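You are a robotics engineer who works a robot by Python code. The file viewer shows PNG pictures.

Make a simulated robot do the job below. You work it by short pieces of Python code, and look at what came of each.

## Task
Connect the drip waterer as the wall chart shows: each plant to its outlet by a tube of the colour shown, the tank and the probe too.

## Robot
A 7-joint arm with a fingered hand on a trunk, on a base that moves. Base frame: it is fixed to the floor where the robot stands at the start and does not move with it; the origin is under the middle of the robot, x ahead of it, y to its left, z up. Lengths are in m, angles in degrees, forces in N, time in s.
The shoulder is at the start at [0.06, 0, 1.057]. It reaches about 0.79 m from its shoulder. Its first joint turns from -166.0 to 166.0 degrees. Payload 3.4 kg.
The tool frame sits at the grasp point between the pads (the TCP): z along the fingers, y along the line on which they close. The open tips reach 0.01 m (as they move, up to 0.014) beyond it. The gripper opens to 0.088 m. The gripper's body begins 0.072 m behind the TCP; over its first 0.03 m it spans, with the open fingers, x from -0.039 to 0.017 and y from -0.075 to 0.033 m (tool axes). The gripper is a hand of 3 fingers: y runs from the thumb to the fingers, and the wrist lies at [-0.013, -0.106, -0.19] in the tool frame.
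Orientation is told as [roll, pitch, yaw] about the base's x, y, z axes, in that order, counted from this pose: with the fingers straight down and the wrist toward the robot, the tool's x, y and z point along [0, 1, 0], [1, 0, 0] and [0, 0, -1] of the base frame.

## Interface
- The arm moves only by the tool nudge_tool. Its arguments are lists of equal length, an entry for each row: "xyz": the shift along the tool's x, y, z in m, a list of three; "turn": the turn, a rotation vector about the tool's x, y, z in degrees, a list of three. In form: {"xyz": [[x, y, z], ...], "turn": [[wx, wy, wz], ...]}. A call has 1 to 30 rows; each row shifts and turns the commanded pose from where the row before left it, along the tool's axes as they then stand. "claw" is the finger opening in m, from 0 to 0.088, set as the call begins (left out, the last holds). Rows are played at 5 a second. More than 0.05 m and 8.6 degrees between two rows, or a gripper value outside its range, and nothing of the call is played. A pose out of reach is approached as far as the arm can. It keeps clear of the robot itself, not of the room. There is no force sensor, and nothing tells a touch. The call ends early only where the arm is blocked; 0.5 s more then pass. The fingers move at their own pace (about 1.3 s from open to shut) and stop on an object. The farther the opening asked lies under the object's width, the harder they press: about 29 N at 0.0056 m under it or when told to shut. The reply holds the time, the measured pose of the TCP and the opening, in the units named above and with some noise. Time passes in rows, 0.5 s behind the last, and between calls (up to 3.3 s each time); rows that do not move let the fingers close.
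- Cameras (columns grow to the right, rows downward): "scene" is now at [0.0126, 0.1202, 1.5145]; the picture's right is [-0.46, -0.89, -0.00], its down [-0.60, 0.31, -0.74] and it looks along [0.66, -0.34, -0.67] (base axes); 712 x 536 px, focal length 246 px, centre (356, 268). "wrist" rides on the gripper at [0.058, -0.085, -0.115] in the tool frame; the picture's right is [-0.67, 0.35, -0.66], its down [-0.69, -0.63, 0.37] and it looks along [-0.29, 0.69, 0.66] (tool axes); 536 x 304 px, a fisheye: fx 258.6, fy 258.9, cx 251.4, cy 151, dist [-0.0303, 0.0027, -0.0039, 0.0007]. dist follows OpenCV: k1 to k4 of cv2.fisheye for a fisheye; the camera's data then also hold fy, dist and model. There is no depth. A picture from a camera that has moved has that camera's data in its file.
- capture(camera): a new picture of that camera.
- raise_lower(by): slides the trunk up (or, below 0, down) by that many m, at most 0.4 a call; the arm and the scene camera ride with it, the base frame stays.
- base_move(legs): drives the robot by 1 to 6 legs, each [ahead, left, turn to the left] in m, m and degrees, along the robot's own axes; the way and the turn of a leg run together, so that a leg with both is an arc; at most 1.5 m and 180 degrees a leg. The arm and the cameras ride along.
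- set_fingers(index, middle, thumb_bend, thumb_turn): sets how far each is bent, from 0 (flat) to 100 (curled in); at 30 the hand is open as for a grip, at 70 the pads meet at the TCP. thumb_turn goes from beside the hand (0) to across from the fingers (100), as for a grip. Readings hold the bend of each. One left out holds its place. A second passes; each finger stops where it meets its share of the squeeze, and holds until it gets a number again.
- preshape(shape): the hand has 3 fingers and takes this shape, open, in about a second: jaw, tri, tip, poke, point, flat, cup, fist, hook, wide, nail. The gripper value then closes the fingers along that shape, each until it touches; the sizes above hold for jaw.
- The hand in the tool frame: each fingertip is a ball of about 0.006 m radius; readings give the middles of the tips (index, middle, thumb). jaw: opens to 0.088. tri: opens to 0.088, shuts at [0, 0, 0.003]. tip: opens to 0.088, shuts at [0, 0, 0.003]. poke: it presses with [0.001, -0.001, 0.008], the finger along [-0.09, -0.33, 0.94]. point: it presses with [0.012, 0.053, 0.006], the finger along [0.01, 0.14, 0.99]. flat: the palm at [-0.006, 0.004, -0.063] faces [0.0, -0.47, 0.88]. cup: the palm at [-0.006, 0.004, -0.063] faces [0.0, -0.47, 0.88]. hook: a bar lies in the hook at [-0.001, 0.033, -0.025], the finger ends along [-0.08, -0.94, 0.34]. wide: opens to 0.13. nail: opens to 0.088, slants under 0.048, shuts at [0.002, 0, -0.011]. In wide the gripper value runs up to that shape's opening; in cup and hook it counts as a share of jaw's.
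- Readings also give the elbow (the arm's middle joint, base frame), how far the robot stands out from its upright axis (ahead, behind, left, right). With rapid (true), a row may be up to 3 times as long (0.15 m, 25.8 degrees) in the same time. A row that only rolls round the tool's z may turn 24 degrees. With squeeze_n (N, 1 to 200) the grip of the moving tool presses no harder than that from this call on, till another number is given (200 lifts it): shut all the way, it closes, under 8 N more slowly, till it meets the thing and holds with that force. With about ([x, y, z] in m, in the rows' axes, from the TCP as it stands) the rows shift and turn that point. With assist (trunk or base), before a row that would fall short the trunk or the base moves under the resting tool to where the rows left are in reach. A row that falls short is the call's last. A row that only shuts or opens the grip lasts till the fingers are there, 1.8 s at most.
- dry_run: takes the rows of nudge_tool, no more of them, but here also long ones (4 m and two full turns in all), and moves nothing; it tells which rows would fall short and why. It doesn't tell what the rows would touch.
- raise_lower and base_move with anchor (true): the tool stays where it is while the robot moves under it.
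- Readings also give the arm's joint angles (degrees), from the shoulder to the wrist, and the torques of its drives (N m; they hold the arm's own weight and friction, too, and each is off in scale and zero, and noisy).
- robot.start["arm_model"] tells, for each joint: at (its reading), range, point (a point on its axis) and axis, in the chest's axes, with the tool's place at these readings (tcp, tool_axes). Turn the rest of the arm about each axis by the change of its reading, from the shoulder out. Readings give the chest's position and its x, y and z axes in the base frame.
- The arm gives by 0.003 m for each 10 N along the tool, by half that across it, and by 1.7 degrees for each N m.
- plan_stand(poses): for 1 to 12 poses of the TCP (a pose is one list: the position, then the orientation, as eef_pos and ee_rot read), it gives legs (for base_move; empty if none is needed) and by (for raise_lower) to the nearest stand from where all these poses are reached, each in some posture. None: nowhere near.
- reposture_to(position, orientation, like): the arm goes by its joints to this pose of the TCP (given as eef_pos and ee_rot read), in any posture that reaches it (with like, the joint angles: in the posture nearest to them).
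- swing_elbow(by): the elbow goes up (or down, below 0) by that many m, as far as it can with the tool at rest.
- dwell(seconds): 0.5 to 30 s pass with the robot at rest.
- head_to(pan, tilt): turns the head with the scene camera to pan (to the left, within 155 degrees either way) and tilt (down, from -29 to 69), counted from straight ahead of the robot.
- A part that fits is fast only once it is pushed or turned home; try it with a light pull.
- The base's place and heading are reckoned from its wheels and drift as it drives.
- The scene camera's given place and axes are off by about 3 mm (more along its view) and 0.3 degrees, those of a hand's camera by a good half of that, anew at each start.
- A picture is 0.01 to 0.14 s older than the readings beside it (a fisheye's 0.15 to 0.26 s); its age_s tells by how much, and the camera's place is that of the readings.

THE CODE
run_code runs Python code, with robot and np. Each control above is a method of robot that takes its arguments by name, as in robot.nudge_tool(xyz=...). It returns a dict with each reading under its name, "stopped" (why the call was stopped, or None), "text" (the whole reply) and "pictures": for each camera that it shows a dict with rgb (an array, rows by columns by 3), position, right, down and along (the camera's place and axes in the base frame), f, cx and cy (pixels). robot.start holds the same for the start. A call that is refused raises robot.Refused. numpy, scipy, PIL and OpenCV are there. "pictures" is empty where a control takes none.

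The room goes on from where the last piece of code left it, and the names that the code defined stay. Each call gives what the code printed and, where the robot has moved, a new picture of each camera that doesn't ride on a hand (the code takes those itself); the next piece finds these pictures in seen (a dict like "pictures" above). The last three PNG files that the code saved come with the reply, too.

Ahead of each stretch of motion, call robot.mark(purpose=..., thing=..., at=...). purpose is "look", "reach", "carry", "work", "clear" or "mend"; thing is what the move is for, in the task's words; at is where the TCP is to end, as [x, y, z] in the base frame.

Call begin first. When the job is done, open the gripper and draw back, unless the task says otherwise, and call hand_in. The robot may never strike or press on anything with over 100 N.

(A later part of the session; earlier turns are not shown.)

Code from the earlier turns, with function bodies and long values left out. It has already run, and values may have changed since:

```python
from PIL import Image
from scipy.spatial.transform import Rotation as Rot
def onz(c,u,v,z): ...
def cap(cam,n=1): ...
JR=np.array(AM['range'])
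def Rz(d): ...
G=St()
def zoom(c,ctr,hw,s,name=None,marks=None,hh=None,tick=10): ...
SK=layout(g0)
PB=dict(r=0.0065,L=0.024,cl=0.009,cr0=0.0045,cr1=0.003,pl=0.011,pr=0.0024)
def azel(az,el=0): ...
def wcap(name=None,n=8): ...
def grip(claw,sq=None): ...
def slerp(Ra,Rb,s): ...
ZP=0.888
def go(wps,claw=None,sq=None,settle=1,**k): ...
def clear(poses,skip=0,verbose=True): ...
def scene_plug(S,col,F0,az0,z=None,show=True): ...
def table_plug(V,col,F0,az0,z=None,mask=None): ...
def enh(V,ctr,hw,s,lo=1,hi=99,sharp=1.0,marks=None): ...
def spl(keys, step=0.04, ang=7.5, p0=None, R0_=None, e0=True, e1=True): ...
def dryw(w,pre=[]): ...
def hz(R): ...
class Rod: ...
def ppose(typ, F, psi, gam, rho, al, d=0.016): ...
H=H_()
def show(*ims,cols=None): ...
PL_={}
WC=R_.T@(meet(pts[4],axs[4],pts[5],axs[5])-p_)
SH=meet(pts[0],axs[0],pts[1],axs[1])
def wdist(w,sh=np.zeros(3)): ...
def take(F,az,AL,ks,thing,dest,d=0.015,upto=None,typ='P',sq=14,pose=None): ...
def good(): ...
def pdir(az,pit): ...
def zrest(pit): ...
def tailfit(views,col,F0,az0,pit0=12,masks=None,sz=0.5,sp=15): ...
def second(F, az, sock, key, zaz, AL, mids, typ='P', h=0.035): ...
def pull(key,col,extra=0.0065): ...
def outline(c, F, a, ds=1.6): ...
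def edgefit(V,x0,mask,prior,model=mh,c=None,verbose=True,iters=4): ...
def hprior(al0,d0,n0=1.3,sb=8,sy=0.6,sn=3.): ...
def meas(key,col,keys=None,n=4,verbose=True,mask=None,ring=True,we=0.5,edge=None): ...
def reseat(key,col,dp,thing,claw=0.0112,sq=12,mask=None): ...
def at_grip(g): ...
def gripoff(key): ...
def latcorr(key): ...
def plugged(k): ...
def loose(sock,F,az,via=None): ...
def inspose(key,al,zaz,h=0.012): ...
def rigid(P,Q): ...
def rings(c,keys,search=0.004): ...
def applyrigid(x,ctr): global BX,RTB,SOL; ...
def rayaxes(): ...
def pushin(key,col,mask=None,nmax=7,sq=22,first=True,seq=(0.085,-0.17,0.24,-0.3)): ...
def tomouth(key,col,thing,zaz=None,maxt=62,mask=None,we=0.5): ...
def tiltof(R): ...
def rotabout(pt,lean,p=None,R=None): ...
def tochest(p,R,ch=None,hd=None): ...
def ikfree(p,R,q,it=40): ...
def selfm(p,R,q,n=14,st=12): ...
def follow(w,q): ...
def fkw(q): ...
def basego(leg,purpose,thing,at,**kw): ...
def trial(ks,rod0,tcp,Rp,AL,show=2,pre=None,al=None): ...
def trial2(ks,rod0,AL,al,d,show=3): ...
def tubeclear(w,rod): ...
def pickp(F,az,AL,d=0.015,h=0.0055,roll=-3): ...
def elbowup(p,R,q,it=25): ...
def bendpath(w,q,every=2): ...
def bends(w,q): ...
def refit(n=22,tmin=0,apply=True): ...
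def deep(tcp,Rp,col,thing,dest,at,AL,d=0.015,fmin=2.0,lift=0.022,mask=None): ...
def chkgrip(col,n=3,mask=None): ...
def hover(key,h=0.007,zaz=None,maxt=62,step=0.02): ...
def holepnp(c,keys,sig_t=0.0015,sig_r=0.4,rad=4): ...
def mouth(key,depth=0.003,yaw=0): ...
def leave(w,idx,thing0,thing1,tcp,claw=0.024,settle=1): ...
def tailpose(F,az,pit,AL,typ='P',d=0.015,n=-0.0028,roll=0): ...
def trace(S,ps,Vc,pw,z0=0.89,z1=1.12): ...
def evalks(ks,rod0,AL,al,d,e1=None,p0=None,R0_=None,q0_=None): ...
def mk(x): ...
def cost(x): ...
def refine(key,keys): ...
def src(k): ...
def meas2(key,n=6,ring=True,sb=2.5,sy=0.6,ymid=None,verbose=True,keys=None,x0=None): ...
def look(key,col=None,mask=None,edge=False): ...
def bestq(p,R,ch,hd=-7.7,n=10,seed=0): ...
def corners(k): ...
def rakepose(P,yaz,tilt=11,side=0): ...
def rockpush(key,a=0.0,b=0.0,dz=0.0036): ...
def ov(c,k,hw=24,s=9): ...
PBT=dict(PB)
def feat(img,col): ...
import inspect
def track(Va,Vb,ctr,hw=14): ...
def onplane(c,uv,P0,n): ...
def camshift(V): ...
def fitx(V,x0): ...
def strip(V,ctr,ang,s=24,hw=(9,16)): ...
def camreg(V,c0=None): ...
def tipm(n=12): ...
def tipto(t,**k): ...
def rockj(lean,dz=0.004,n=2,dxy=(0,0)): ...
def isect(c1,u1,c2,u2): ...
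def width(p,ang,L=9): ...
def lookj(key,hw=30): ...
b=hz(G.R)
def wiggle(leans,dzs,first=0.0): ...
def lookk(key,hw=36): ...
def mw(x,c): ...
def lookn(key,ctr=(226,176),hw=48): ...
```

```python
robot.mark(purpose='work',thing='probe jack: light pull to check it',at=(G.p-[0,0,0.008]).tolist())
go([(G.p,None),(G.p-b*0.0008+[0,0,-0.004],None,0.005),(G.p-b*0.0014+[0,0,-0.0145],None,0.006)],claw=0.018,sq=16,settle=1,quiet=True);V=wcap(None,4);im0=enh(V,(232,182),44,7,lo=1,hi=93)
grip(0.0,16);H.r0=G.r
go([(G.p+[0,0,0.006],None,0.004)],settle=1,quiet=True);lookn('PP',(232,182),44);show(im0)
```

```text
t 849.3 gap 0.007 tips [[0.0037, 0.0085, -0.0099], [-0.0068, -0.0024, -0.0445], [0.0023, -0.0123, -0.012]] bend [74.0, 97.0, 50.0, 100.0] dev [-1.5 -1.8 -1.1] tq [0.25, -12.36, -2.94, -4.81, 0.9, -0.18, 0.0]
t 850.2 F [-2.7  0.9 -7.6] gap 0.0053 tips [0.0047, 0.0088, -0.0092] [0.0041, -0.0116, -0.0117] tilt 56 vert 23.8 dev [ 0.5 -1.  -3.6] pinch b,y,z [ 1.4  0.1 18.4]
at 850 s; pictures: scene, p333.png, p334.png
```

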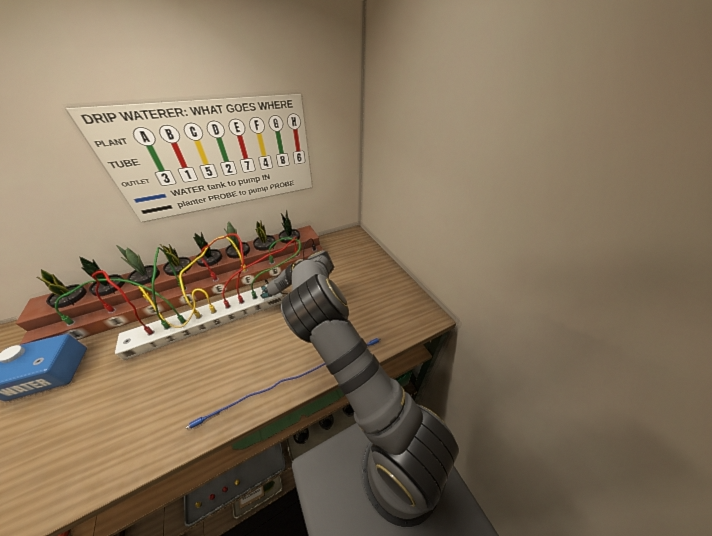

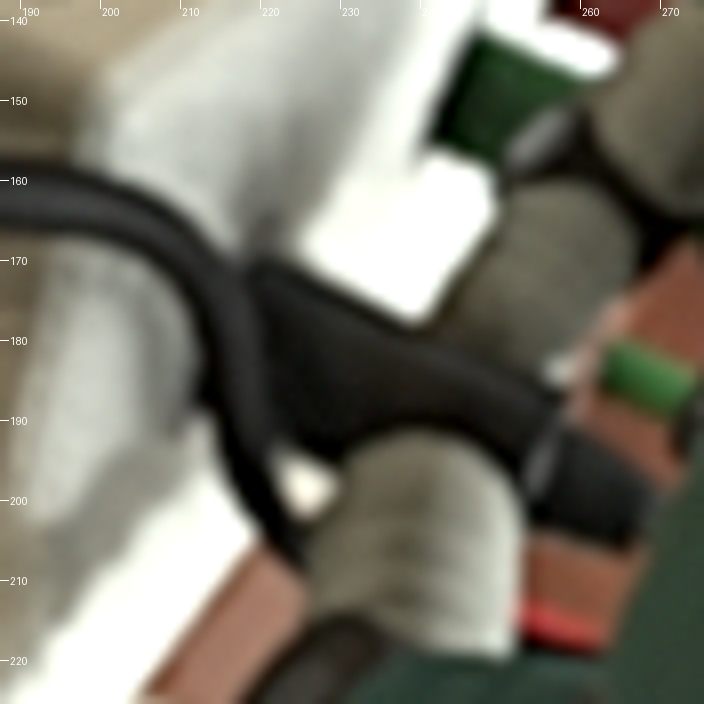

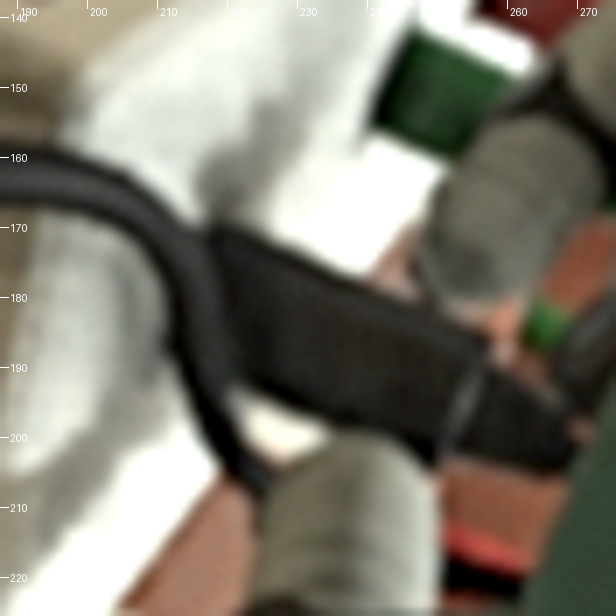

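```python
plugged('PP');PBJ=dict(PB);PB.update(PBT)
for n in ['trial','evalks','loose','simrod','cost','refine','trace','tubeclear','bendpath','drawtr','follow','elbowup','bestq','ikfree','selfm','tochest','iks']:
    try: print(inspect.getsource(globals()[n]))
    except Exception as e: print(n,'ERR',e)
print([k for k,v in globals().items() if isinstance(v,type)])
print(PL_)
```

```text
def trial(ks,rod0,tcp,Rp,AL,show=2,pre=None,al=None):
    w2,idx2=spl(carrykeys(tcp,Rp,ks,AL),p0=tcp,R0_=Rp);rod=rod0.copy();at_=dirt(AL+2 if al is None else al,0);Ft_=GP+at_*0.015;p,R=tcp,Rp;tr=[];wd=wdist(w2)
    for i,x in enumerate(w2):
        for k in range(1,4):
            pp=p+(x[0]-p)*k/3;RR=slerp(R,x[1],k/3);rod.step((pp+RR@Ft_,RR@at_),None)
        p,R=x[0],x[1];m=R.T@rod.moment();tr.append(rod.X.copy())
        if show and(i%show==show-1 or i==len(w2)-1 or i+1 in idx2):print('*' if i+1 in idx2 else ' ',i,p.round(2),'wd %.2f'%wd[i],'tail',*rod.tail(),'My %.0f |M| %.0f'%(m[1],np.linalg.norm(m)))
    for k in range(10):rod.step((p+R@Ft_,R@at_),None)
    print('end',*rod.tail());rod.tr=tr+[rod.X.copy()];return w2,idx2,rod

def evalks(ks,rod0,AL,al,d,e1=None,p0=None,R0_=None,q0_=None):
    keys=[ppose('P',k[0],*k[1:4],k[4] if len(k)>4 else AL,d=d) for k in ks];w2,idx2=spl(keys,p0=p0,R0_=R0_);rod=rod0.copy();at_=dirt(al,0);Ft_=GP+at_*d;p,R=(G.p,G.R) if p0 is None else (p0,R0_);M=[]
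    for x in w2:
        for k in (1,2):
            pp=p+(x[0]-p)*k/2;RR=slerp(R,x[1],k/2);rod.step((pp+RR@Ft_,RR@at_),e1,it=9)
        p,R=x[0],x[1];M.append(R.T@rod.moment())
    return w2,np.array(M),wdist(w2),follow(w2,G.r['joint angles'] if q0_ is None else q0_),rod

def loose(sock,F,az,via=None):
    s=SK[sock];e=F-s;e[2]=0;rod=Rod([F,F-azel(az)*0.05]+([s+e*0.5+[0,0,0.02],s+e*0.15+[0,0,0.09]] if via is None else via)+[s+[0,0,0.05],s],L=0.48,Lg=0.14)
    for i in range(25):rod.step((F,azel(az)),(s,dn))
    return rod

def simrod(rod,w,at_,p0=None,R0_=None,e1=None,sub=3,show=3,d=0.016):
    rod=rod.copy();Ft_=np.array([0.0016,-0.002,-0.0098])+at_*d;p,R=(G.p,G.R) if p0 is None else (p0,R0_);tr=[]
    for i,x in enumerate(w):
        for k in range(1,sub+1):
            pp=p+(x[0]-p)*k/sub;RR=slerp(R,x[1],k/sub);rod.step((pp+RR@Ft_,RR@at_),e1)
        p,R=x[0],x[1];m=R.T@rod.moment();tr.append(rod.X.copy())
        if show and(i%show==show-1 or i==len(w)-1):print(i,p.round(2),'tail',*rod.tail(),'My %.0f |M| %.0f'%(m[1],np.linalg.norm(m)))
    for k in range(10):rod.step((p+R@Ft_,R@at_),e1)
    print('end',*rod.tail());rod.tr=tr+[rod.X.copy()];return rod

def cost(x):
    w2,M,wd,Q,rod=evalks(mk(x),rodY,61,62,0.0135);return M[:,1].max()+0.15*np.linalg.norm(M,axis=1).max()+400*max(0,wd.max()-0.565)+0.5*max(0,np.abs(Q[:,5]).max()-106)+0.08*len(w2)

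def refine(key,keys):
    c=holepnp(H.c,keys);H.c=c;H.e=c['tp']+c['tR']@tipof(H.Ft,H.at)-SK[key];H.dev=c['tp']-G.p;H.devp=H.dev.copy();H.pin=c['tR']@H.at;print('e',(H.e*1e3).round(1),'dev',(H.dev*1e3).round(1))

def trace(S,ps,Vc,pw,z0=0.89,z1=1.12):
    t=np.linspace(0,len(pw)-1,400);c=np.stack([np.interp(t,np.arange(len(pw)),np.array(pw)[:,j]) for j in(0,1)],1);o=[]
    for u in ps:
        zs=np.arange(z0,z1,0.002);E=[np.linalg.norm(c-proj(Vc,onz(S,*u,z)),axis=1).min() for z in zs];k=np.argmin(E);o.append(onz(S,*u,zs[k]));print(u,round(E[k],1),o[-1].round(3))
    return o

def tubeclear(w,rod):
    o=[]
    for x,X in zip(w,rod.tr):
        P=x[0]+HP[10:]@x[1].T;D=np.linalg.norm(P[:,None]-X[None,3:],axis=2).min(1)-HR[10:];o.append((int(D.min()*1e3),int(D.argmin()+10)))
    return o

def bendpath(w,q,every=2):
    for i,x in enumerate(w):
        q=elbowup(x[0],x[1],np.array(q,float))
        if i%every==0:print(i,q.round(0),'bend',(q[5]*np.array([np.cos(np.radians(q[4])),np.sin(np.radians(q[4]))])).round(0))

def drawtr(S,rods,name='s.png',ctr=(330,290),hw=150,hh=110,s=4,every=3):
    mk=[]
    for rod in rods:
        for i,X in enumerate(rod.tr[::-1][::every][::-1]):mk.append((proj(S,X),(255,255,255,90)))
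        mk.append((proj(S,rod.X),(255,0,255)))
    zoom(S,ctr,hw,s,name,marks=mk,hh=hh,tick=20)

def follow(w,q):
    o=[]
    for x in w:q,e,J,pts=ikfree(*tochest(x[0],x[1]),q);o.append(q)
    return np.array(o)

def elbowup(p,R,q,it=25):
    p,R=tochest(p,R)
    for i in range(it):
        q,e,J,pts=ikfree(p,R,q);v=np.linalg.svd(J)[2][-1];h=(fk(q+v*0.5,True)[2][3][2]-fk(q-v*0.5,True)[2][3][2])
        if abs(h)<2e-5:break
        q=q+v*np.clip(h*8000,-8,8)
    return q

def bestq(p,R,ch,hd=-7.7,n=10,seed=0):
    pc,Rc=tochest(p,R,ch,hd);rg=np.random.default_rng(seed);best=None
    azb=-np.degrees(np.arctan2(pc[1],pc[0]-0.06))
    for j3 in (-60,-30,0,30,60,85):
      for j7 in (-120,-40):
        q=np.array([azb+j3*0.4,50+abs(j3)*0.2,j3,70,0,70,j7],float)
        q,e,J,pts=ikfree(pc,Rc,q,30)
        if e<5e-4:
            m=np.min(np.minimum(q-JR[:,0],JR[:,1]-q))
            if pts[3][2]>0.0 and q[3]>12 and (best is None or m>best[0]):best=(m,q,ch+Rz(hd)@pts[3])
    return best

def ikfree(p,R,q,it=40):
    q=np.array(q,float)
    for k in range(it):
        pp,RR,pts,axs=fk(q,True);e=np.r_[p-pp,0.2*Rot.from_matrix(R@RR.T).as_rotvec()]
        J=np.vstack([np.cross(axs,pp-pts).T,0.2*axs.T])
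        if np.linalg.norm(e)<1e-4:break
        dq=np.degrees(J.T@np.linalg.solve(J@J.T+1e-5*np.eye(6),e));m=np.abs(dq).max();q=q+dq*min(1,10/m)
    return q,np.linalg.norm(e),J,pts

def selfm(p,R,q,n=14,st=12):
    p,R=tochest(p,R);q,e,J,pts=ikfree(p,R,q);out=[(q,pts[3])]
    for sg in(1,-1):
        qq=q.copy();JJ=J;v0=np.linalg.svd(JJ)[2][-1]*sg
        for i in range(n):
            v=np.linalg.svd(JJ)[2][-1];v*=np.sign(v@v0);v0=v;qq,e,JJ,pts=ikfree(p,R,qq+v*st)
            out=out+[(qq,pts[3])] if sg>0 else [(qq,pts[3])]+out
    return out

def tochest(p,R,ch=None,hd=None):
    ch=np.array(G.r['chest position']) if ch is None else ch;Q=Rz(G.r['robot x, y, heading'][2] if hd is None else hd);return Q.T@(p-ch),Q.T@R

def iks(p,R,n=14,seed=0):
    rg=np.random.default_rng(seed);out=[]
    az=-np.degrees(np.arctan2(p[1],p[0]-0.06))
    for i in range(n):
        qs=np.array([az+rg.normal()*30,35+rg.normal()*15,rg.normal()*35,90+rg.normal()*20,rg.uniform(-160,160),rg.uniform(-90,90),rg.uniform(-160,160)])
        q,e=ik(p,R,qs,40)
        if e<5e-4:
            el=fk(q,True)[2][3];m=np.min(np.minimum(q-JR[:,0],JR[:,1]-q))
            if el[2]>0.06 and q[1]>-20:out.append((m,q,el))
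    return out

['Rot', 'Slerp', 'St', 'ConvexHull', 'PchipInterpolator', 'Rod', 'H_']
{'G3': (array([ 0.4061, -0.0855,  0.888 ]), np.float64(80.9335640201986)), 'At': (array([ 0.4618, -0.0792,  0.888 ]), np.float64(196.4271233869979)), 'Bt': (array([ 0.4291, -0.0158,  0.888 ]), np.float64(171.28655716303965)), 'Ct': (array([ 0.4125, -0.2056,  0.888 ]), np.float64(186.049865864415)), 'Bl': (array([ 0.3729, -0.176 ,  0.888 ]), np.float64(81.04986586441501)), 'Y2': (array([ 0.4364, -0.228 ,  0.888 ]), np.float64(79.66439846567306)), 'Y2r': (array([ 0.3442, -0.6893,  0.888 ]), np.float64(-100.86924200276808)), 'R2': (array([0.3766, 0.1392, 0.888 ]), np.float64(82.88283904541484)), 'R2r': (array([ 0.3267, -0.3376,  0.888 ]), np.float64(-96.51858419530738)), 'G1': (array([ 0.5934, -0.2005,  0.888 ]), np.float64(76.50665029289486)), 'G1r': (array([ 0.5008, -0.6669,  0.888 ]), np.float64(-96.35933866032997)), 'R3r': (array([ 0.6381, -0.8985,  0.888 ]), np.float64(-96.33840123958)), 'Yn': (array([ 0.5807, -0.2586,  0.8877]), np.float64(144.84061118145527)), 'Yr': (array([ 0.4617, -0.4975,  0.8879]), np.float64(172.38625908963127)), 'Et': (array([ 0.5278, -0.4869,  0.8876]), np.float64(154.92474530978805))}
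at 850 s; pictures: none, as the robot has not moved
```

```python
S=cap('scene',10)
show(zoom(S,(200,350),200,4,hh=110,tick=20))
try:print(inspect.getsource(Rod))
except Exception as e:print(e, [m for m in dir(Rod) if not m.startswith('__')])
```

```text
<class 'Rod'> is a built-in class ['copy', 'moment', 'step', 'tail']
at 850 s; pictures: p335.png
```

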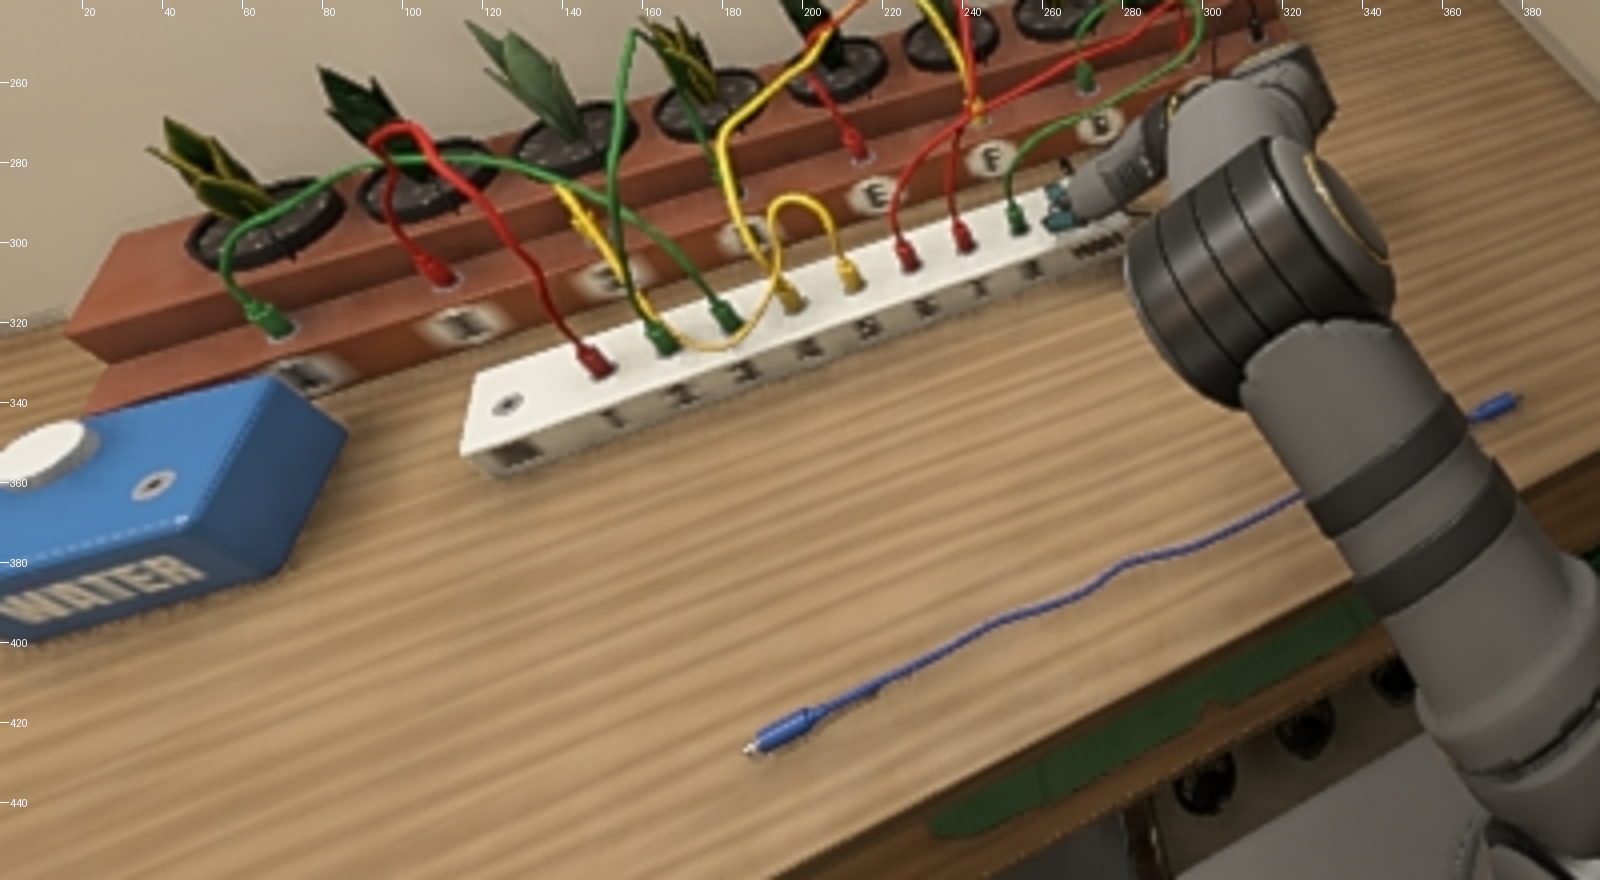

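```python
print(JR,SH,WC)
Fb,azb=scene_plug(S,'blue',onz(S,189,426,ZP),81);print(Fb,azb)
Fr,azr=scene_plug(S,'blue',onz(S,378,339,ZP),-99);print(Fr,azr)
pts=[onz(S,*u,0.885) for u in [(205,418),(230,405),(248,396),(268,389),(282,380),(300,375),(324,363),(367,344)]];print(np.round(pts,3))
print(G.r['robot x, y, heading'],G.r['chest position'],G.r['joint angles'],{k:v for k,v in G.r.items() if 'stand' in k or 'reach' in k or 'out' in k})
```

```text
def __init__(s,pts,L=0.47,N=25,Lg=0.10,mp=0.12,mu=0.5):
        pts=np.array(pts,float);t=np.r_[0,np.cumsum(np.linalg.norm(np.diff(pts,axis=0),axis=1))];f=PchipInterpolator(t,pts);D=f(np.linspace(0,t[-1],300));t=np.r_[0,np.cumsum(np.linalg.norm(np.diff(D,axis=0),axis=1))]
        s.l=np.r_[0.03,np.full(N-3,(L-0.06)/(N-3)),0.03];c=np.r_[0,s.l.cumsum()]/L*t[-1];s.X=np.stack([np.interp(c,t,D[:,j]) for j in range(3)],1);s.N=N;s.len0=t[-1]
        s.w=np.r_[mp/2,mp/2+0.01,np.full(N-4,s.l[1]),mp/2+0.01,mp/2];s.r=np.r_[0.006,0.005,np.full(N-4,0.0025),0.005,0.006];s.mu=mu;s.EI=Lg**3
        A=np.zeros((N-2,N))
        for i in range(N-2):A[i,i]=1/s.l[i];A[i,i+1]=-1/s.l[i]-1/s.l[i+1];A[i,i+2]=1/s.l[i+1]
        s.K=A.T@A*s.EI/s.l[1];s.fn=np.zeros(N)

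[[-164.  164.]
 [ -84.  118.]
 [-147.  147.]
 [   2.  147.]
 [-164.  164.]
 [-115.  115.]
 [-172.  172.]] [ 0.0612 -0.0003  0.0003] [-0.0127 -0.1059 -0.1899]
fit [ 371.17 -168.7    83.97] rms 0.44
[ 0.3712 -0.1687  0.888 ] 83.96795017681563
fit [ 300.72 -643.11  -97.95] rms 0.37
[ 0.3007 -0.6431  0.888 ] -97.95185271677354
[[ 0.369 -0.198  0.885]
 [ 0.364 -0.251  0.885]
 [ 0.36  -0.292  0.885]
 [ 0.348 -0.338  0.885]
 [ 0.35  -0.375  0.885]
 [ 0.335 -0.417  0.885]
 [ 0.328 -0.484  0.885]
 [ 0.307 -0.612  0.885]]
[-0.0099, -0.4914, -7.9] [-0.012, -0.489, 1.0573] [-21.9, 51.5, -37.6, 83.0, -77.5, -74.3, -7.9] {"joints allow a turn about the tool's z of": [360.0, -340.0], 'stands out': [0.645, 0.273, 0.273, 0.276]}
at 850 s; pictures: none, as the robot has not moved
```

```python
print('cap',onz(S,10,352,0.967).round(3),onz(S,22,347,0.967).round(3),onz(S,5,360,0.967).round(3),'T',onz(S,37.7,360.3,0.956).round(3),SK['T'])
rodB=Rod([Fb,Fb-azel(azb)*0.03]+pts[1:-1]+[Fr-azel(azr)*0.03,Fr],L=0.48,Lg=0.14);print(rodB.len0)
tcpB,RpB=pickp(Fb,azb,62,d=0.016,h=0.0028,roll=-3);T0=SK['T']
ksA=[((0.385,-0.15,0.94),80,-12,15),((0.43,-0.11,1.01),70,-16,55),((0.50,-0.06,1.06),58,-4,85),((0.58,0.0,1.075),52,25,95),((0.65,0.05,1.04),50,58,100),(T0+[-0.005,-0.004,0.045],50,82,104),(T0+[0,0,0.028],50,88,105)]
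w2,idx2,rod=trial(ksA,rodB,tcpB,RpB,62,show=3)
```

```text
cap [0.744 0.135 0.967] [0.746 0.115 0.967] [0.722 0.139 0.967] T [0.69  0.085 0.956] [0.688  0.0806 0.9561]
0.48218682471880686
* 2 [ 0.37 -0.18  0.91] wd 0.31 tail [ 0.301 -0.639  0.888] 260 2 My 3 |M| 3
* 5 [ 0.39 -0.16  0.94] wd 0.30 tail [ 0.305 -0.612  0.888] 260 2 My 2 |M| 2
  8 [ 0.41 -0.14  0.97] wd 0.34 tail [ 0.31  -0.581  0.888] 259 2 My 2 |M| 3
* 11 [ 0.44 -0.12  1.01] wd 0.41 tail [ 0.317 -0.541  0.888] 256 3 My 3 |M| 5
  14 [ 0.48 -0.09  1.05] wd 0.48 tail [ 0.329 -0.49   0.888] 254 1 My 3 |M| 8
* 16 [ 0.51 -0.07  1.06] wd 0.52 tail [ 0.34  -0.452  0.888] 251 -2 My 1 |M| 10
  17 [ 0.53 -0.05  1.07] wd 0.54 tail [ 0.348 -0.43   0.888] 249 -6 My 1 |M| 11
* 20 [ 0.59 -0.01  1.08] wd 0.57 tail [ 0.377 -0.36   0.888] 244 -17 My -0 |M| 15
  23 [0.64 0.03 1.06] wd 0.62 tail [ 0.407 -0.304  0.888] 238 -22 My -1 |M| 18
* 25 [0.66 0.05 1.05] wd 0.65 tail [ 0.428 -0.271  0.888] 236 -24 My -2 |M| 19
  26 [0.67 0.06 1.04] wd 0.67 tail [ 0.438 -0.257  0.888] 234 -24 My -3 |M| 19
* 28 [0.69 0.08 1.01] wd 0.70 tail [ 0.455 -0.233  0.888] 232 -24 My -3 |M| 20
* 29 [0.7  0.08 1.  ] wd 0.71 tail [ 0.458 -0.23   0.888] 232 -23 My -3 |M| 20
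end [ 0.46  -0.227  0.888] 231 -23
at 850 s; pictures: none, as the robot has not moved
```

```python
hd=G.r['robot x, y, heading'][2];DL=0.5*azel(hd+90);b=hz(G.R)
pre=tcpB+[0.02,0.05,0.085]
ks=[(G.p-b*0.02+[0,0,.004],None,2),(G.p-b*0.065+[0,0,.035],slerp(G.R,RpB,0.06)),(np.array([0.45,-0.53,1.01]),slerp(G.R,RpB,0.45)),(pre-DL,RpB)]
wa,idxa=spl(ks);print(len(wa),wdist(wa).round(2));clear(wa);Qa=follow(wa,G.r['joint angles']);print(Qa[::3].round(0),Qa[-1].round(0));d=dryw(wa)
sh=lambda w:[(x[0]-DL,x[1],0.05) for x in w]
wb=[(tcpB+[0,0,0.03],RpB),(tcpB,RpB)];Qb=follow(sh(wb),Qa[-1]);print(Qb.round(0),wdist(sh(wb)))
Qc=follow(sh(w2),Qb[-1]);print(Qc[::3].round(0),Qc[-1].round(0),wdist(sh(w2)).round(2))
d=dryw(wa[1::2]+[wa[-1]]+sh(wb)+sh(w2[1::2]+[w2[-1]]))
```

```text
20 [0.47 0.44 0.41 0.39 0.37 0.35 0.34 0.33 0.32 0.31 0.3  0.3  0.29 0.29 0.28 0.28 0.28 0.28 0.28 0.28]
clearance mm (row, ball): {'pump': (15, 0, 3), 'plug8': (18, 0, 2), 'plugPP': (-2, 0, 1)}
[[ -23.   50.  -38.   86.  -78.  -75.   -9.]
 [ -29.   30.  -45.  109.  -83.  -72.   -1.]
 [ -33.   15.  -51.  122.  -89.  -64.   18.]
 [ -36.    2.  -56.  129. -100.  -55.   41.]
 [ -32.   -8.  -57.  133. -114.  -48.   65.]
 [ -24.  -12.  -57.  136. -124.  -47.   88.]
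 [ -18.   -6.  -61.  136. -127.  -50.  105.]] [ -17.   -3.  -62.  136. -126.  -51.  107.]
20 rows (every 1): every row is in reach

[[  -3.   26.  -61.  130. -105.  -70.   83.]
 [   1.   32.  -56.  130.  -99.  -71.   77.]] [0.3052 0.3053]
[[   0.   31.  -57.  130. -101.  -71.   78.]
 [   4.   27.  -56.  133.  -97.  -78.   76.]
 [  11.   26.  -49.  142.  -81.  -90.   65.]
 [  13.   26.  -39.  152.  -58. -104.   50.]
 [   7.   25.  -25.  157.  -30. -114.   33.]
 [  -0.   28.  -11.  151.   -6. -122.   15.]
 [ -10.   24.  -12.  144.   -5. -111.   -7.]
 [ -18.   17.  -14.  137.  -10.  -85.  -25.]
 [ -23.   17.  -15.  127.  -14.  -61.  -38.]
 [ -26.   21.  -14.  115.  -20.  -37.  -45.]] [-27.  25. -14. 109. -25. -26. -46.] [0.31 0.3  0.3  0.29 0.28 0.27 0.26 0.24 0.22 0.21 0.2  0.19 0.19 0.19 0.2  0.22 0.23 0.24 0.25 0.25 0.26 0.28 0.29 0.3  0.32 0.33 0.35 0.37 0.38 0.39]
29 rows (every 1): would fall short: row 18, 19, 20, 21, 22, 23, 24, 25, 26, 27 (row 18: joint 4 at its end (1 is at the shoulder); short by 0.024 m and 12.0 degrees; another posture of the arm reaches the last pose; with assist the robot looks for a place from which the rows are in reach)
at 850 s; pictures: scene
```

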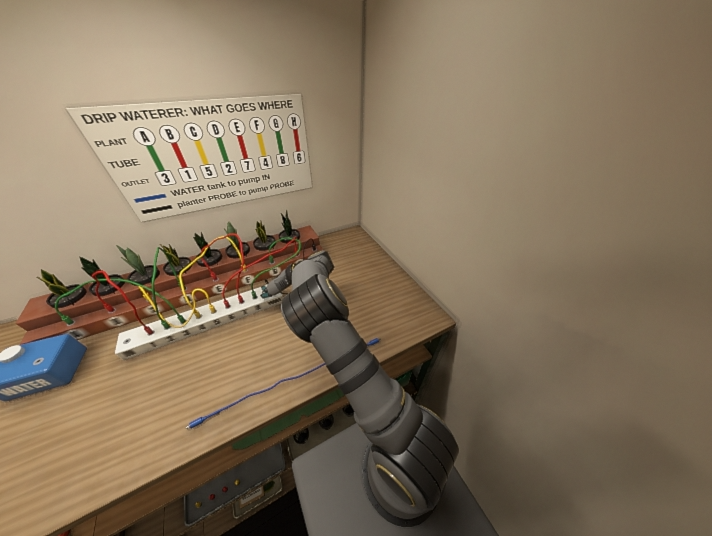

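```python
def tryplan(ks,DL,show=0):
    sh=lambda w:[(x[0]-DL,x[1],0.05) for x in w]
    w2,idx2,rod=trial(ks,rodB,tcpB,RpB,62,show=show)
    q=follow(sh([(pre,RpB)]+wb),Qa[-1])[-1];Qc=follow(sh(w2),q);wd=wdist(sh(w2))
    print(len(w2),'wd',wd.min().round(3),wd.max().round(3),'J4max',Qc[:,3].max().round(0),'J6',Qc[:,5].min().round(0),Qc[:,5].max().round(0),'J7',Qc[:,6].min().round(0),'end',Qc[-1].round(0),'maxstep',np.abs(np.diff(Qc,axis=0)).max().round(0));return w2,idx2,rod,Qc
ksB=[((0.42,-0.16,0.935),77,-8,5),((0.50,-0.14,0.975),66,-8,28),((0.56,-0.10,1.025),56,6,58),((0.61,-0.04,1.05),50,32,82),((0.66,0.035,1.035),48,62,96),(T0+[-0.005,-0.004,0.043],48,83,103),(T0+[0,0,0.028],48,88,105)]
for back in (0,0.03):
    DL=0.5*azel(hd+90)-back*azel(hd);w2,idx2,rod,Qc=tryplan(ksB,DL,show=3 if back==0 else 0)
    sh=lambda w:[(x[0]-DL,x[1],0.05) for x in w]
    for pit in (0,20):
        tp_,Rt=tailpose(np.array([0.46,-0.227,0.888]),231,pit,62 if pit==0 else 66);print(pit,wdist(sh([(tp_,Rt)])))
print(Qc[::3].round(0))
```

```text
* 2 [ 0.39 -0.18  0.91] wd 0.32 tail [ 0.301 -0.636  0.888] 260 2 My 3 |M| 3
* 4 [ 0.44 -0.17  0.94] wd 0.34 tail [ 0.302 -0.608  0.888] 255 2 My 3 |M| 3
  5 [ 0.47 -0.16  0.95] wd 0.36 tail [ 0.304 -0.594  0.888] 252 2 My 3 |M| 3
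* 7 [ 0.5  -0.15  0.97] wd 0.41 tail [ 0.312 -0.564  0.888] 246 2 My 4 |M| 5
  8 [ 0.52 -0.15  0.98] wd 0.43 tail [ 0.318 -0.549  0.888] 245 3 My 5 |M| 6
  11 [ 0.55 -0.12  1.02] wd 0.49 tail [ 0.34  -0.502  0.888] 243 2 My 6 |M| 10
* 12 [ 0.57 -0.11  1.03] wd 0.51 tail [ 0.348 -0.486  0.888] 243 1 My 6 |M| 10
  14 [ 0.59 -0.09  1.05] wd 0.54 tail [ 0.366 -0.45   0.888] 242 -5 My 5 |M| 13
* 17 [ 0.62 -0.04  1.06] wd 0.58 tail [ 0.396 -0.39   0.888] 241 -15 My 3 |M| 16
  20 [0.66 0.01 1.05] wd 0.64 tail [ 0.435 -0.319  0.888] 240 -22 My 1 |M| 18
* 21 [0.67 0.03 1.05] wd 0.65 tail [ 0.447 -0.297  0.888] 239 -24 My 0 |M| 19
  23 [0.68 0.06 1.02] wd 0.69 tail [ 0.469 -0.261  0.888] 238 -25 My -1 |M| 20
* 24 [0.69 0.07 1.01] wd 0.71 tail [ 0.477 -0.248  0.888] 237 -24 My -1 |M| 20
* 25 [0.7  0.08 1.  ] wd 0.72 tail [ 0.48  -0.245  0.888] 236 -23 My -1 |M| 20
end [ 0.481 -0.242  0.888] 235 -23
26 wd 0.24 0.391 J4max 145.0 J6 -79.0 -28.0 J7 -38.0 end [-46.  29. -35. 109. -27. -28. -34.] maxstep 12.0
0 [0.5352]
20 [0.5193]
end [ 0.481 -0.242  0.888] 235 -23
26 wd 0.269 0.42 J4max 139.0 J6 -76.0 -27.0 J7 -30.0 end [-45.  35. -37. 100. -33. -27. -24.] maxstep 12.0
0 [0.5643]
20 [0.5473]
[[ -1.  33. -54. 126. -98. -70.  82.]
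 [ -1.  29. -52. 126. -90. -72.  89.]
 [ -7.  23. -45. 133. -60. -66.  74.]
 [-18.  18. -42. 139. -28. -63.  45.]
 [-27.  23. -38. 137.  -3. -74.  22.]
 [-35.  25. -39. 132.   2. -76.  -1.]
 [-42.  26. -41. 125.  -3. -66. -17.]
 [-47.  28. -42. 115. -11. -48. -29.]
 [-47.  34. -39. 103. -28. -29. -26.]]
at 850 s; pictures: none, as the robot has not moved
```

```python
DL=0.48*azel(hd+90)-0.005*azel(hd);sh=lambda w:[(x[0]-DL,x[1],0.05) for x in w]
ksB=[((0.42,-0.155,0.935),78,-8,5),((0.50,-0.12,0.975),68,-8,28),((0.555,-0.06,1.025),58,6,58),((0.595,0.02,1.05),52,32,82),((0.645,0.07,1.035),48,62,96),(T0+[-0.007,0.0,0.043],48,83,103),(T0+[0,0,0.028],48,88,105)]
w2,idx2,rod,Qc=tryplan(ksB,DL,show=0);clear(w2);print(tubeclear(w2,rod)[::3])
Ft_,azt=rod.X[-1],rod.tail()[1];tp_,Rt=tailpose(Ft_,azt,15,64);pT,RT_=w2[-1][0]-[0,0,0.028],w2[-1][1];bT=hz(RT_)
w3,_=spl([(pT-bT*0.02+[0,0,.015],None,2),(pT-bT*0.07+[0,0,.05],slerp(RT_,Rt,0.1)),(np.array([0.47,-0.03,1.05]),slerp(RT_,Rt,0.6)),(tp_+[0,0,0.04],Rt,1.2),(tp_,Rt)],p0=pT,R0_=RT_)
Q3=follow(sh(w3),Qc[-1]);print(Q3[::3].round(0),Q3[-1].round(0),wdist(sh(w3)).round(2))
s=SK['IN'];ks4=[(Ft_+[0.003,0.005,0.03],azt-5,15,0),((0.50,-0.19,0.965),205,30,0),((0.56,-0.13,0.99),175,55,0),(s+[-0.035,0.0,0.055],150,80,0),(s+[0,0,0.028],142,90,0)]
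w4,_=spl([ppose('P',k[0],*k[1:4],61,d=0.015) for k in ks4],p0=tp_,R0_=Rt);Q4=follow(sh(w4),Q3[-1]);print(Q4[::3].round(0),Q4[-1].round(0),wdist(sh(w4)).round(2));clear(w4+[(w4[-1][0]-[0,0,0.028],w4[-1][1])])
ks=[(G.p-b*0.02+[0,0,.004],None,2),(G.p-b*0.065+[0,0,.035],slerp(G.R,RpB,0.06)),(np.array([0.45,-0.53,1.01]),slerp(G.R,RpB,0.45)),(pre-DL,RpB)];wa,idxa=spl(ks)
d=dryw(wa[3::4]+[wa[-1]]+sh(wb)+sh(w2[1::2]+[w2[-1]]))
```

```text
end [ 0.464 -0.23   0.888] 232 -23
26 wd 0.227 0.402 J4max 148.0 J6 -79.0 -25.0 J7 -45.0 end [-45.  30. -31. 106. -22. -25. -38.] maxstep 13.0
clearance mm (row, ball): {'table': (0, 0, 3)}
[(39, 11), (41, 11), (42, 11), (45, 11), (45, 11), (45, 11), (44, 11), (42, 10), (39, 10)]
[[ -47.   33.  -33.  107.  -18.  -28.  -40.]
 [ -32.   10.  -12.  116.  -70.  -12.   -4.]
 [ -27.   -4.  -17.  119. -137.  -40.   47.]
 [ -20.   -0.  -25.  109. -148.  -73.   40.]
 [ -11.   23.  -30.   86. -153.  -98.   23.]
 [  -0.   48.  -30.   64. -162. -109.    8.]
 [   2.   59.  -28.   62. -162. -102.    5.]] [   2.   59.  -28.   62. -162. -102.    5.] [0.4  0.38 0.37 0.36 0.35 0.35 0.35 0.36 0.37 0.39 0.41 0.44 0.47 0.49 0.51 0.52 0.53 0.53 0.53]
[[   2.   58.  -29.   60. -162. -106.    9.]
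 [   6.   53.  -28.   56. -148. -111.   23.]
 [   5.   42.  -27.   69. -135.  -99.   31.]
 [   1.   30.  -26.   87. -123.  -78.   32.]
 [  -5.   20.  -23.  104. -108.  -51.   25.]
 [ -11.   20.  -16.  113.  -63.  -27.  -12.]] [-22.  29. -23. 111. -26. -30. -42.] [0.53 0.53 0.54 0.54 0.53 0.52 0.51 0.5  0.48 0.46 0.45 0.43 0.41 0.39 0.38 0.38 0.38 0.38]
clearance mm (row, ball): {'table': (18, 0, 3), 'plug1': (17, 18, 3), 'pump': (7, 18, 3)}
22 rows (every 1): would fall short: row 13, 14, 15 (row 13: joint 4 at its end (1 is at the shoulder); short by 0.018 m and 7.0 degrees; another posture of the arm reaches the last pose; with assist the robot looks for a place from which the rows are in reach)
at 850 s; pictures: scene
```

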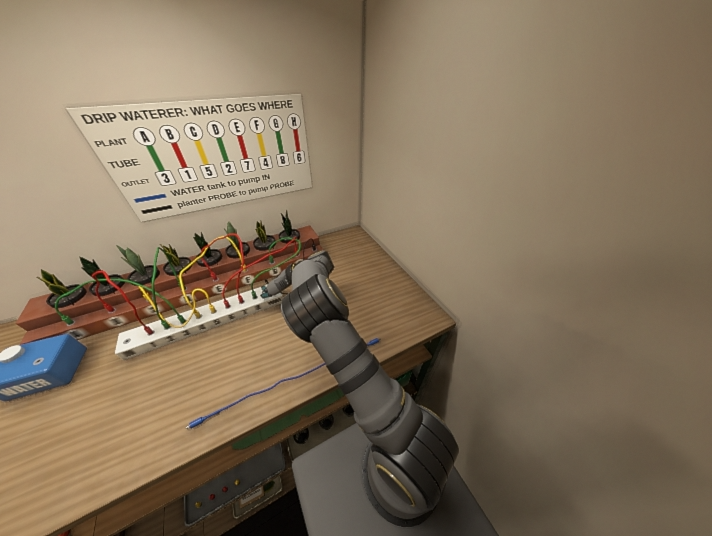

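```python
BACK=0.015;DL=0.48*azel(hd+90)-BACK*azel(hd);sh=lambda w:[(x[0]-DL,x[1],0.05) for x in w]
def keysB(T0):return [((0.425,-0.158,0.935),78,-8,4),((0.515,-0.125,0.975),68,-8,27),((0.572,-0.065,1.025),58,6,57),((0.608,0.015,1.05),52,32,82),((0.652,0.068,1.035),48,62,96),(T0+[-0.007,0.0,0.043],48,83,103),(T0+[0,0,0.028],48,88,105)]
w2,idx2,rod,Qc=tryplan(keysB(T0),DL,show=0);clear(w2[1:])
ks=[(G.p-b*0.02+[0,0,.002],None,2),(G.p-b*0.065+[0,0,.035],slerp(G.R,RpB,0.06)),(np.array([0.45,-0.53,1.01]),slerp(G.R,RpB,0.45)),(pre-DL,RpB)];wa,idxa=spl(ks);clear(wa)
d=dryw(wa[3::4]+[wa[-1]]+sh(wb)+sh(w2[1::2]+[w2[-1]]));print(pre-DL,DL);d=dryw(wa)
```

```text
end [ 0.471 -0.235  0.888] 233 -23
26 wd 0.255 0.411 J4max 142.0 J6 -75.0 -25.0 J7 -40.0 end [-47.  33. -34. 103. -26. -25. -32.] maxstep 13.0
clearance mm (row, ball): {'table': (13, 0, 3)}
clearance mm (row, ball): {'pump': (15, 0, 3), 'plug8': (18, 0, 2), 'plugPP': (-2, 0, 1)}
22 rows (every 1): every row is in reach

[ 0.3392 -0.6083  0.9594] [0.0511 0.4775 0.    ]
20 rows (every 1): every row is in reach
at 850 s; pictures: scene
```

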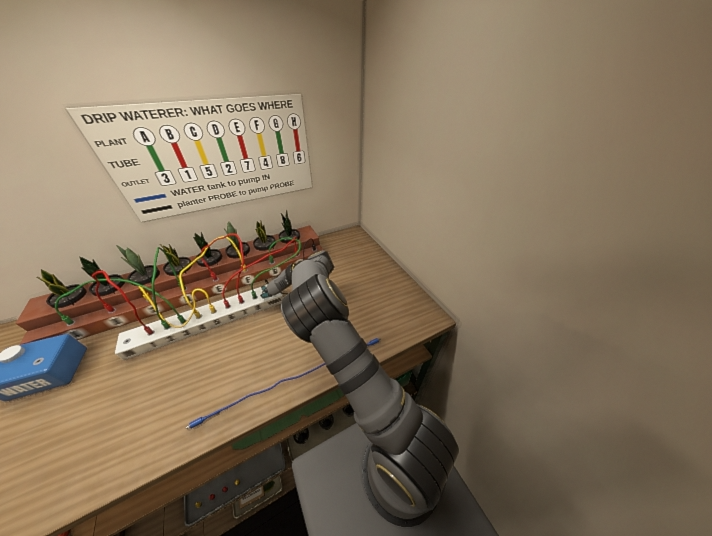

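```python
S0=cap('scene',10);R0s=rings(S0,['IN','T'],0.006);print(R0s)
r=leave(wa,idxa,'probe jack in the pump','blue tube\'s left plug',pre-DL,claw=0.024)
S1=cap('scene',10);R1s=rings(S1,['IN','T'],0.006);print(R1s);W1=cap('wrist',10);print(W1['position'],G.r['robot x, y, heading'],G.r['stands out'])
show(zoom(S1,(280,290),60,8));show(Image.fromarray(H.Vrel['rgb']).resize((1072,608),Image.BICUBIC))
```

```text
{'IN': array([ 0.6708, -0.0714,  0.9213]), 'T': array([0.6881, 0.0842, 0.9561])}
t 856.4 cmd [ 0.3392 -0.6083  0.9594] dev mm [-2.4 -1.8 -0.7] deg [-0.2 -0.2  0. ] gap 0.0242 q [ -19   -4  -58  136 -124  -48  109] elb [ 0.05 -0.53  1.32] tq [0.26, -2.49, 0.33, -5.21, 0.53, -0.26, 0.07] chest z 1.0572
{'IN': array([ 0.6708, -0.0715,  0.9213]), 'T': array([0.6881, 0.0842, 0.9561])}
[ 0.2582 -0.6039  1.0926] [-0.0099, -0.4914, -7.9] [0.417, 0.273, 0.273, 0.276]
at 856 s; pictures: scene, p336.png, p337.png
```

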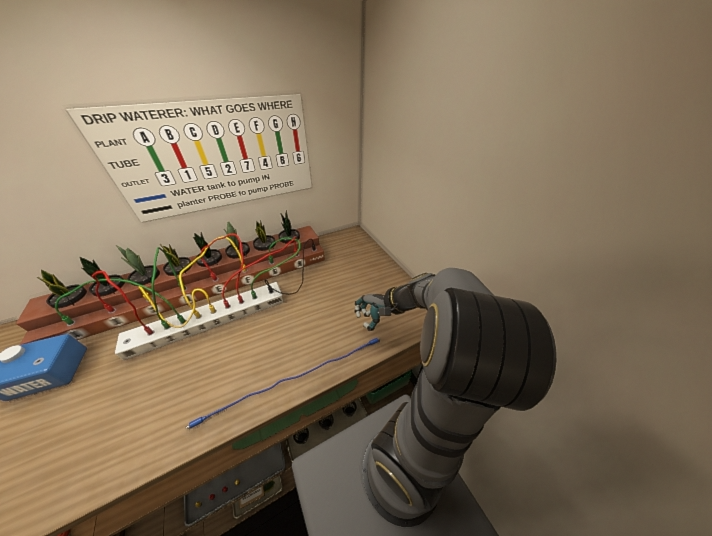

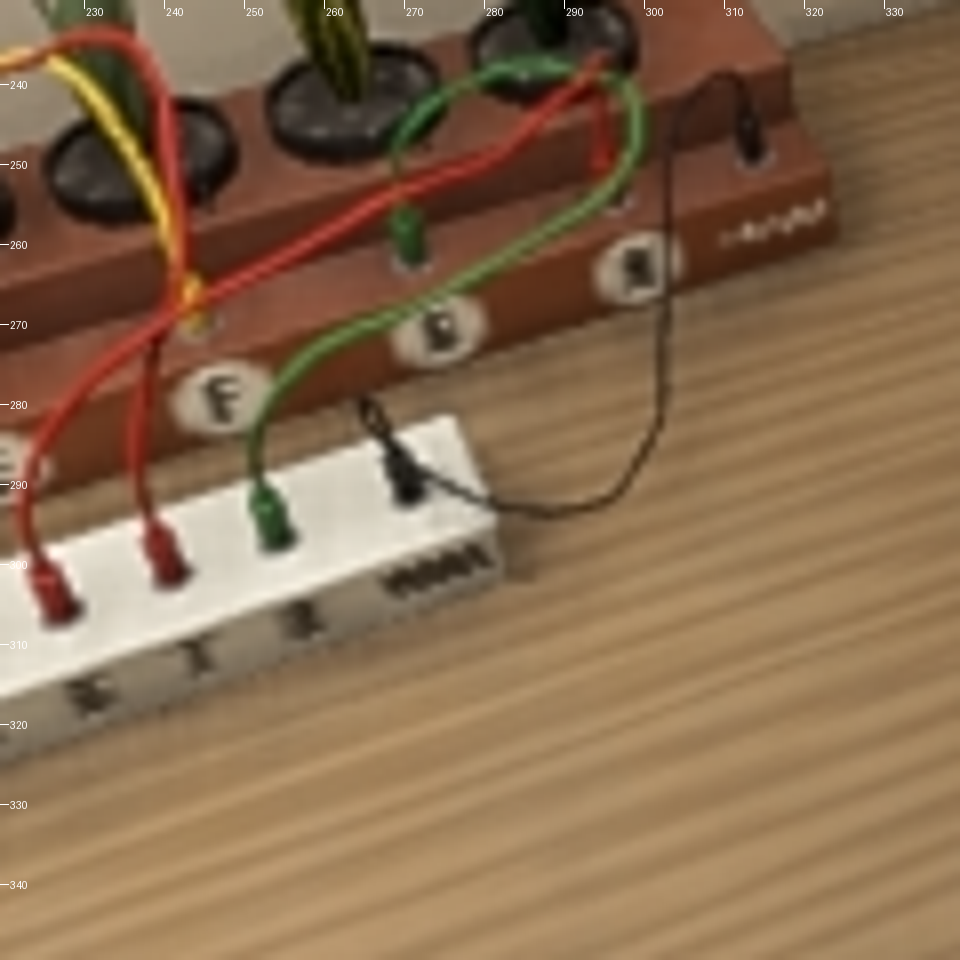

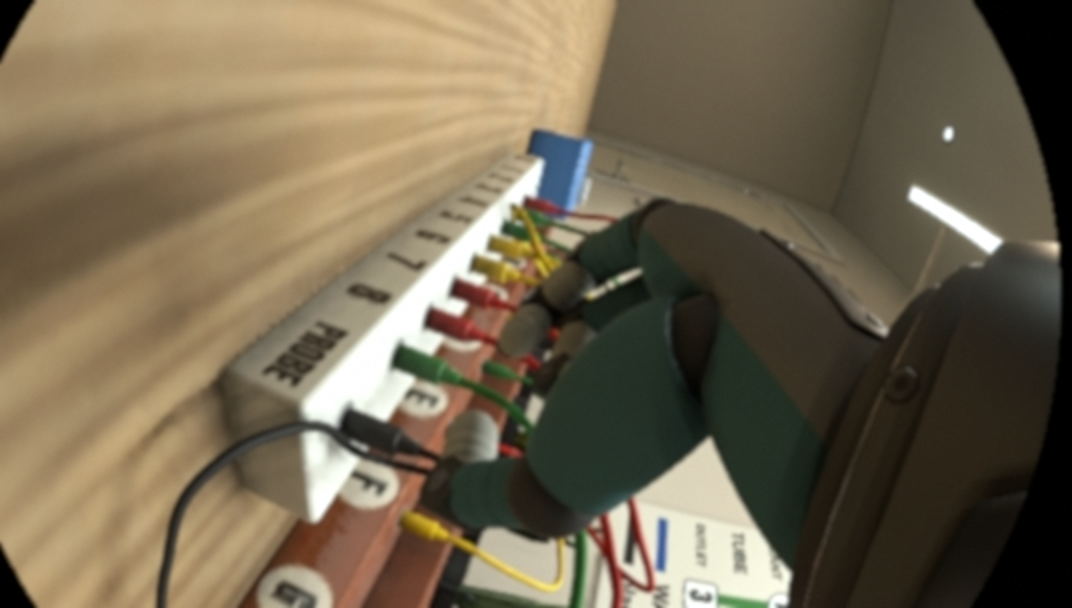

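```python
p_before=G.p.copy();R_before=G.R.copy()
r=basego([-BACK,0.48,0],'reach','blue tube\'s left plug',pre)
W2=cap('wrist',10)
M1=np.array([W1['right'],W1['down'],W1['along']]).T;M2=np.array([W2['right'],W2['down'],W2['along']]).T
dyaw=Rot.from_matrix(M2@M1.T).as_rotvec(degrees=True);print(dyaw,W2['position']-W1['position'])
Q=Rz(dyaw[2]);G.p=W2['position']+Q@(p_before-W1['position']);G.p[2]=p_before[2];G.R=Q@R_before;print(G.p,(np.array(G.r['eef_pos'])-G.p)*1e3)
S2=cap('scene',10);R2s=rings(S2,['IN','T'],0.012);print(R2s)
Fb2,azb2=scene_plug(S2,'blue',Fb,azb);print(Fb2,azb2)
```

```text
None [-0.0099 -0.4914 -7.9   ] [ 0.0334 -0.0076 -7.8   ] 859.5
dev before [-2.4 -1.8 -0.7] after [ 3.6 -4.4 -0.4] [-0.23 -0.28  0.04] [-18.6, -3.4, -58.0, 136.1, -124.4, -48.3, 109.1] [0.0363, -0.0061, 1.0557]
[0.0935 0.0542 0.0634] [ 0.05    0.4824 -0.0007]
[ 0.3892 -0.1258  0.9594] [-2.9448 -2.4305 -0.3922]
{'IN': array([ 0.6665, -0.0705,  0.9213]), 'T': array([0.6831, 0.0839, 0.9561])}
fit [ 368.6  -169.42   84.24] rms 0.49
[ 0.3686 -0.1694  0.888 ] 84.24370325102899
at 859 s; pictures: scene
```

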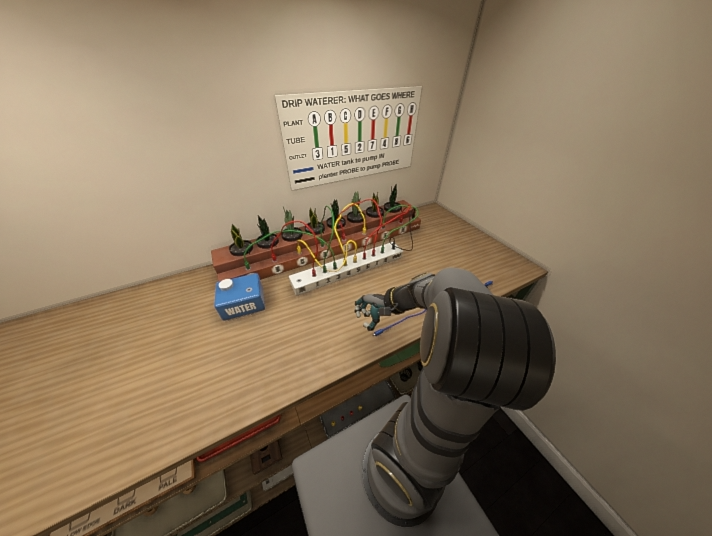

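```python
applyrigid(np.array([-4.0,0.2,0.05]),SK['IN'][:2].copy());print(SK['IN'],SK['T'])
tcp,Rp=pickp(Fb2,azb2,62,d=0.016,h=0.0028,roll=-3)
robot.mark(purpose='reach',thing='blue tube\'s left plug',at=tcp.tolist())
w,_=spl([(tcp+[0.002,0.006,0.045],Rp),(tcp+[0,0,0.02],Rp,1.5)]);go(w,settle=1)
V=wcap();F3,az3,im=table_plug(V,'blue',Fb2,azb2);print(F3,az3);show(im)
```

```text
[ 0.6677 -0.0738  0.9213] [0.6839 0.0808 0.9561]
t 860.8 cmd [ 0.3678 -0.1815  0.8944] dev mm [-3.9 -3.5 -1.3] deg [-0.2 -0.3 -0.1] gap 0.0242 q [  -2   26  -55  130 -103  -67   83] elb [ 0.22 -0.06  1.29] tq [-0.18, -5.9, -1.57, -3.45, 0.51, -0.3, 0.01] chest z 1.0557
fit [ 372.79 -166.76   86.02] rms 0.69
[ 0.3728 -0.1668  0.888 ] 86.02384860542897
at 861 s; pictures: scene, p338.png
```

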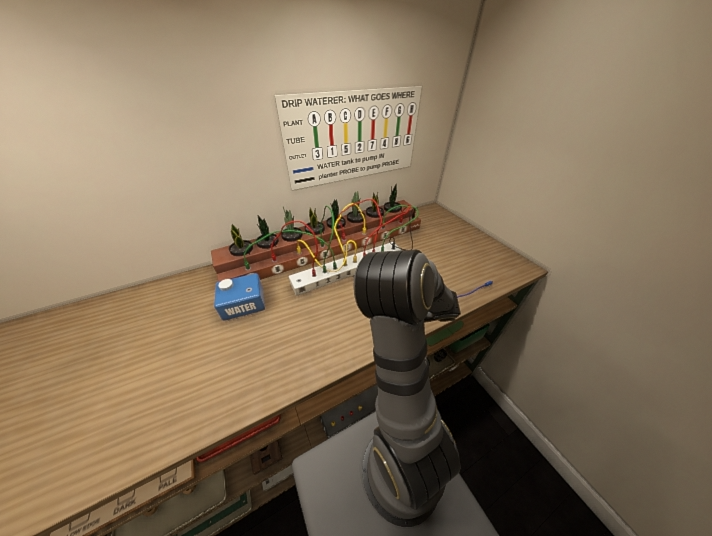

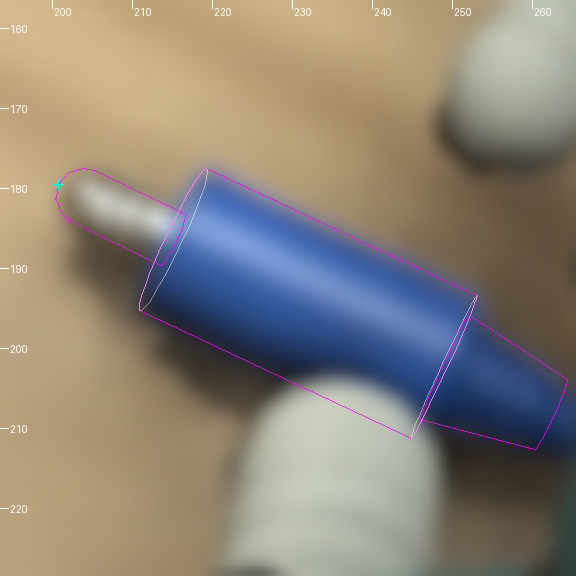

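```python
tcp,Rp=pickp(F3,az3,62,d=0.0165,h=0.0028,roll=-3)
ims=deep(tcp,Rp,'blue','blue tube\'s left plug','the WATER tank',SK['T']+[0,0,0.03],62,d=0.015,fmin=1.5,lift=0.015);show(*ims)
```

```text
F [ 4.7 -0.1  3.1] dev [-1.4 -2.7  0.8]
t 864.1 gap 0.0096 tips [[0.0027, 0.0092, -0.0109], [-0.0067, -0.0037, -0.0461], [0.0014, -0.0124, -0.0109]] bend [74.0, 98.0, 50.0, 100.0] dev [-2.  -3.2  1. ] tq [0.05, -5.36, -2.26, -1.94, -0.56, 0.27, -0.01]
t 865.4 cmd [ 0.3724 -0.1793  0.8894] dev mm [-3.3 -3.3 -0.8] deg [-0.2 -0.3 -0. ] gap 0.009 q [  -1   27  -54  130 -102  -67   82] elb [ 0.23 -0.06  1.28] tq [-0.28, -6.86, -1.99, -3.69, 0.3, -0.39, 0.06] chest z 1.0557
fit [  2.92  -1.75 -12.36  61.98  -1.11  15.68] rms 0.71
n -1.5 pin tip [25.6 -2.2 -0.3]
at 865 s; pictures: scene, p339.png
```

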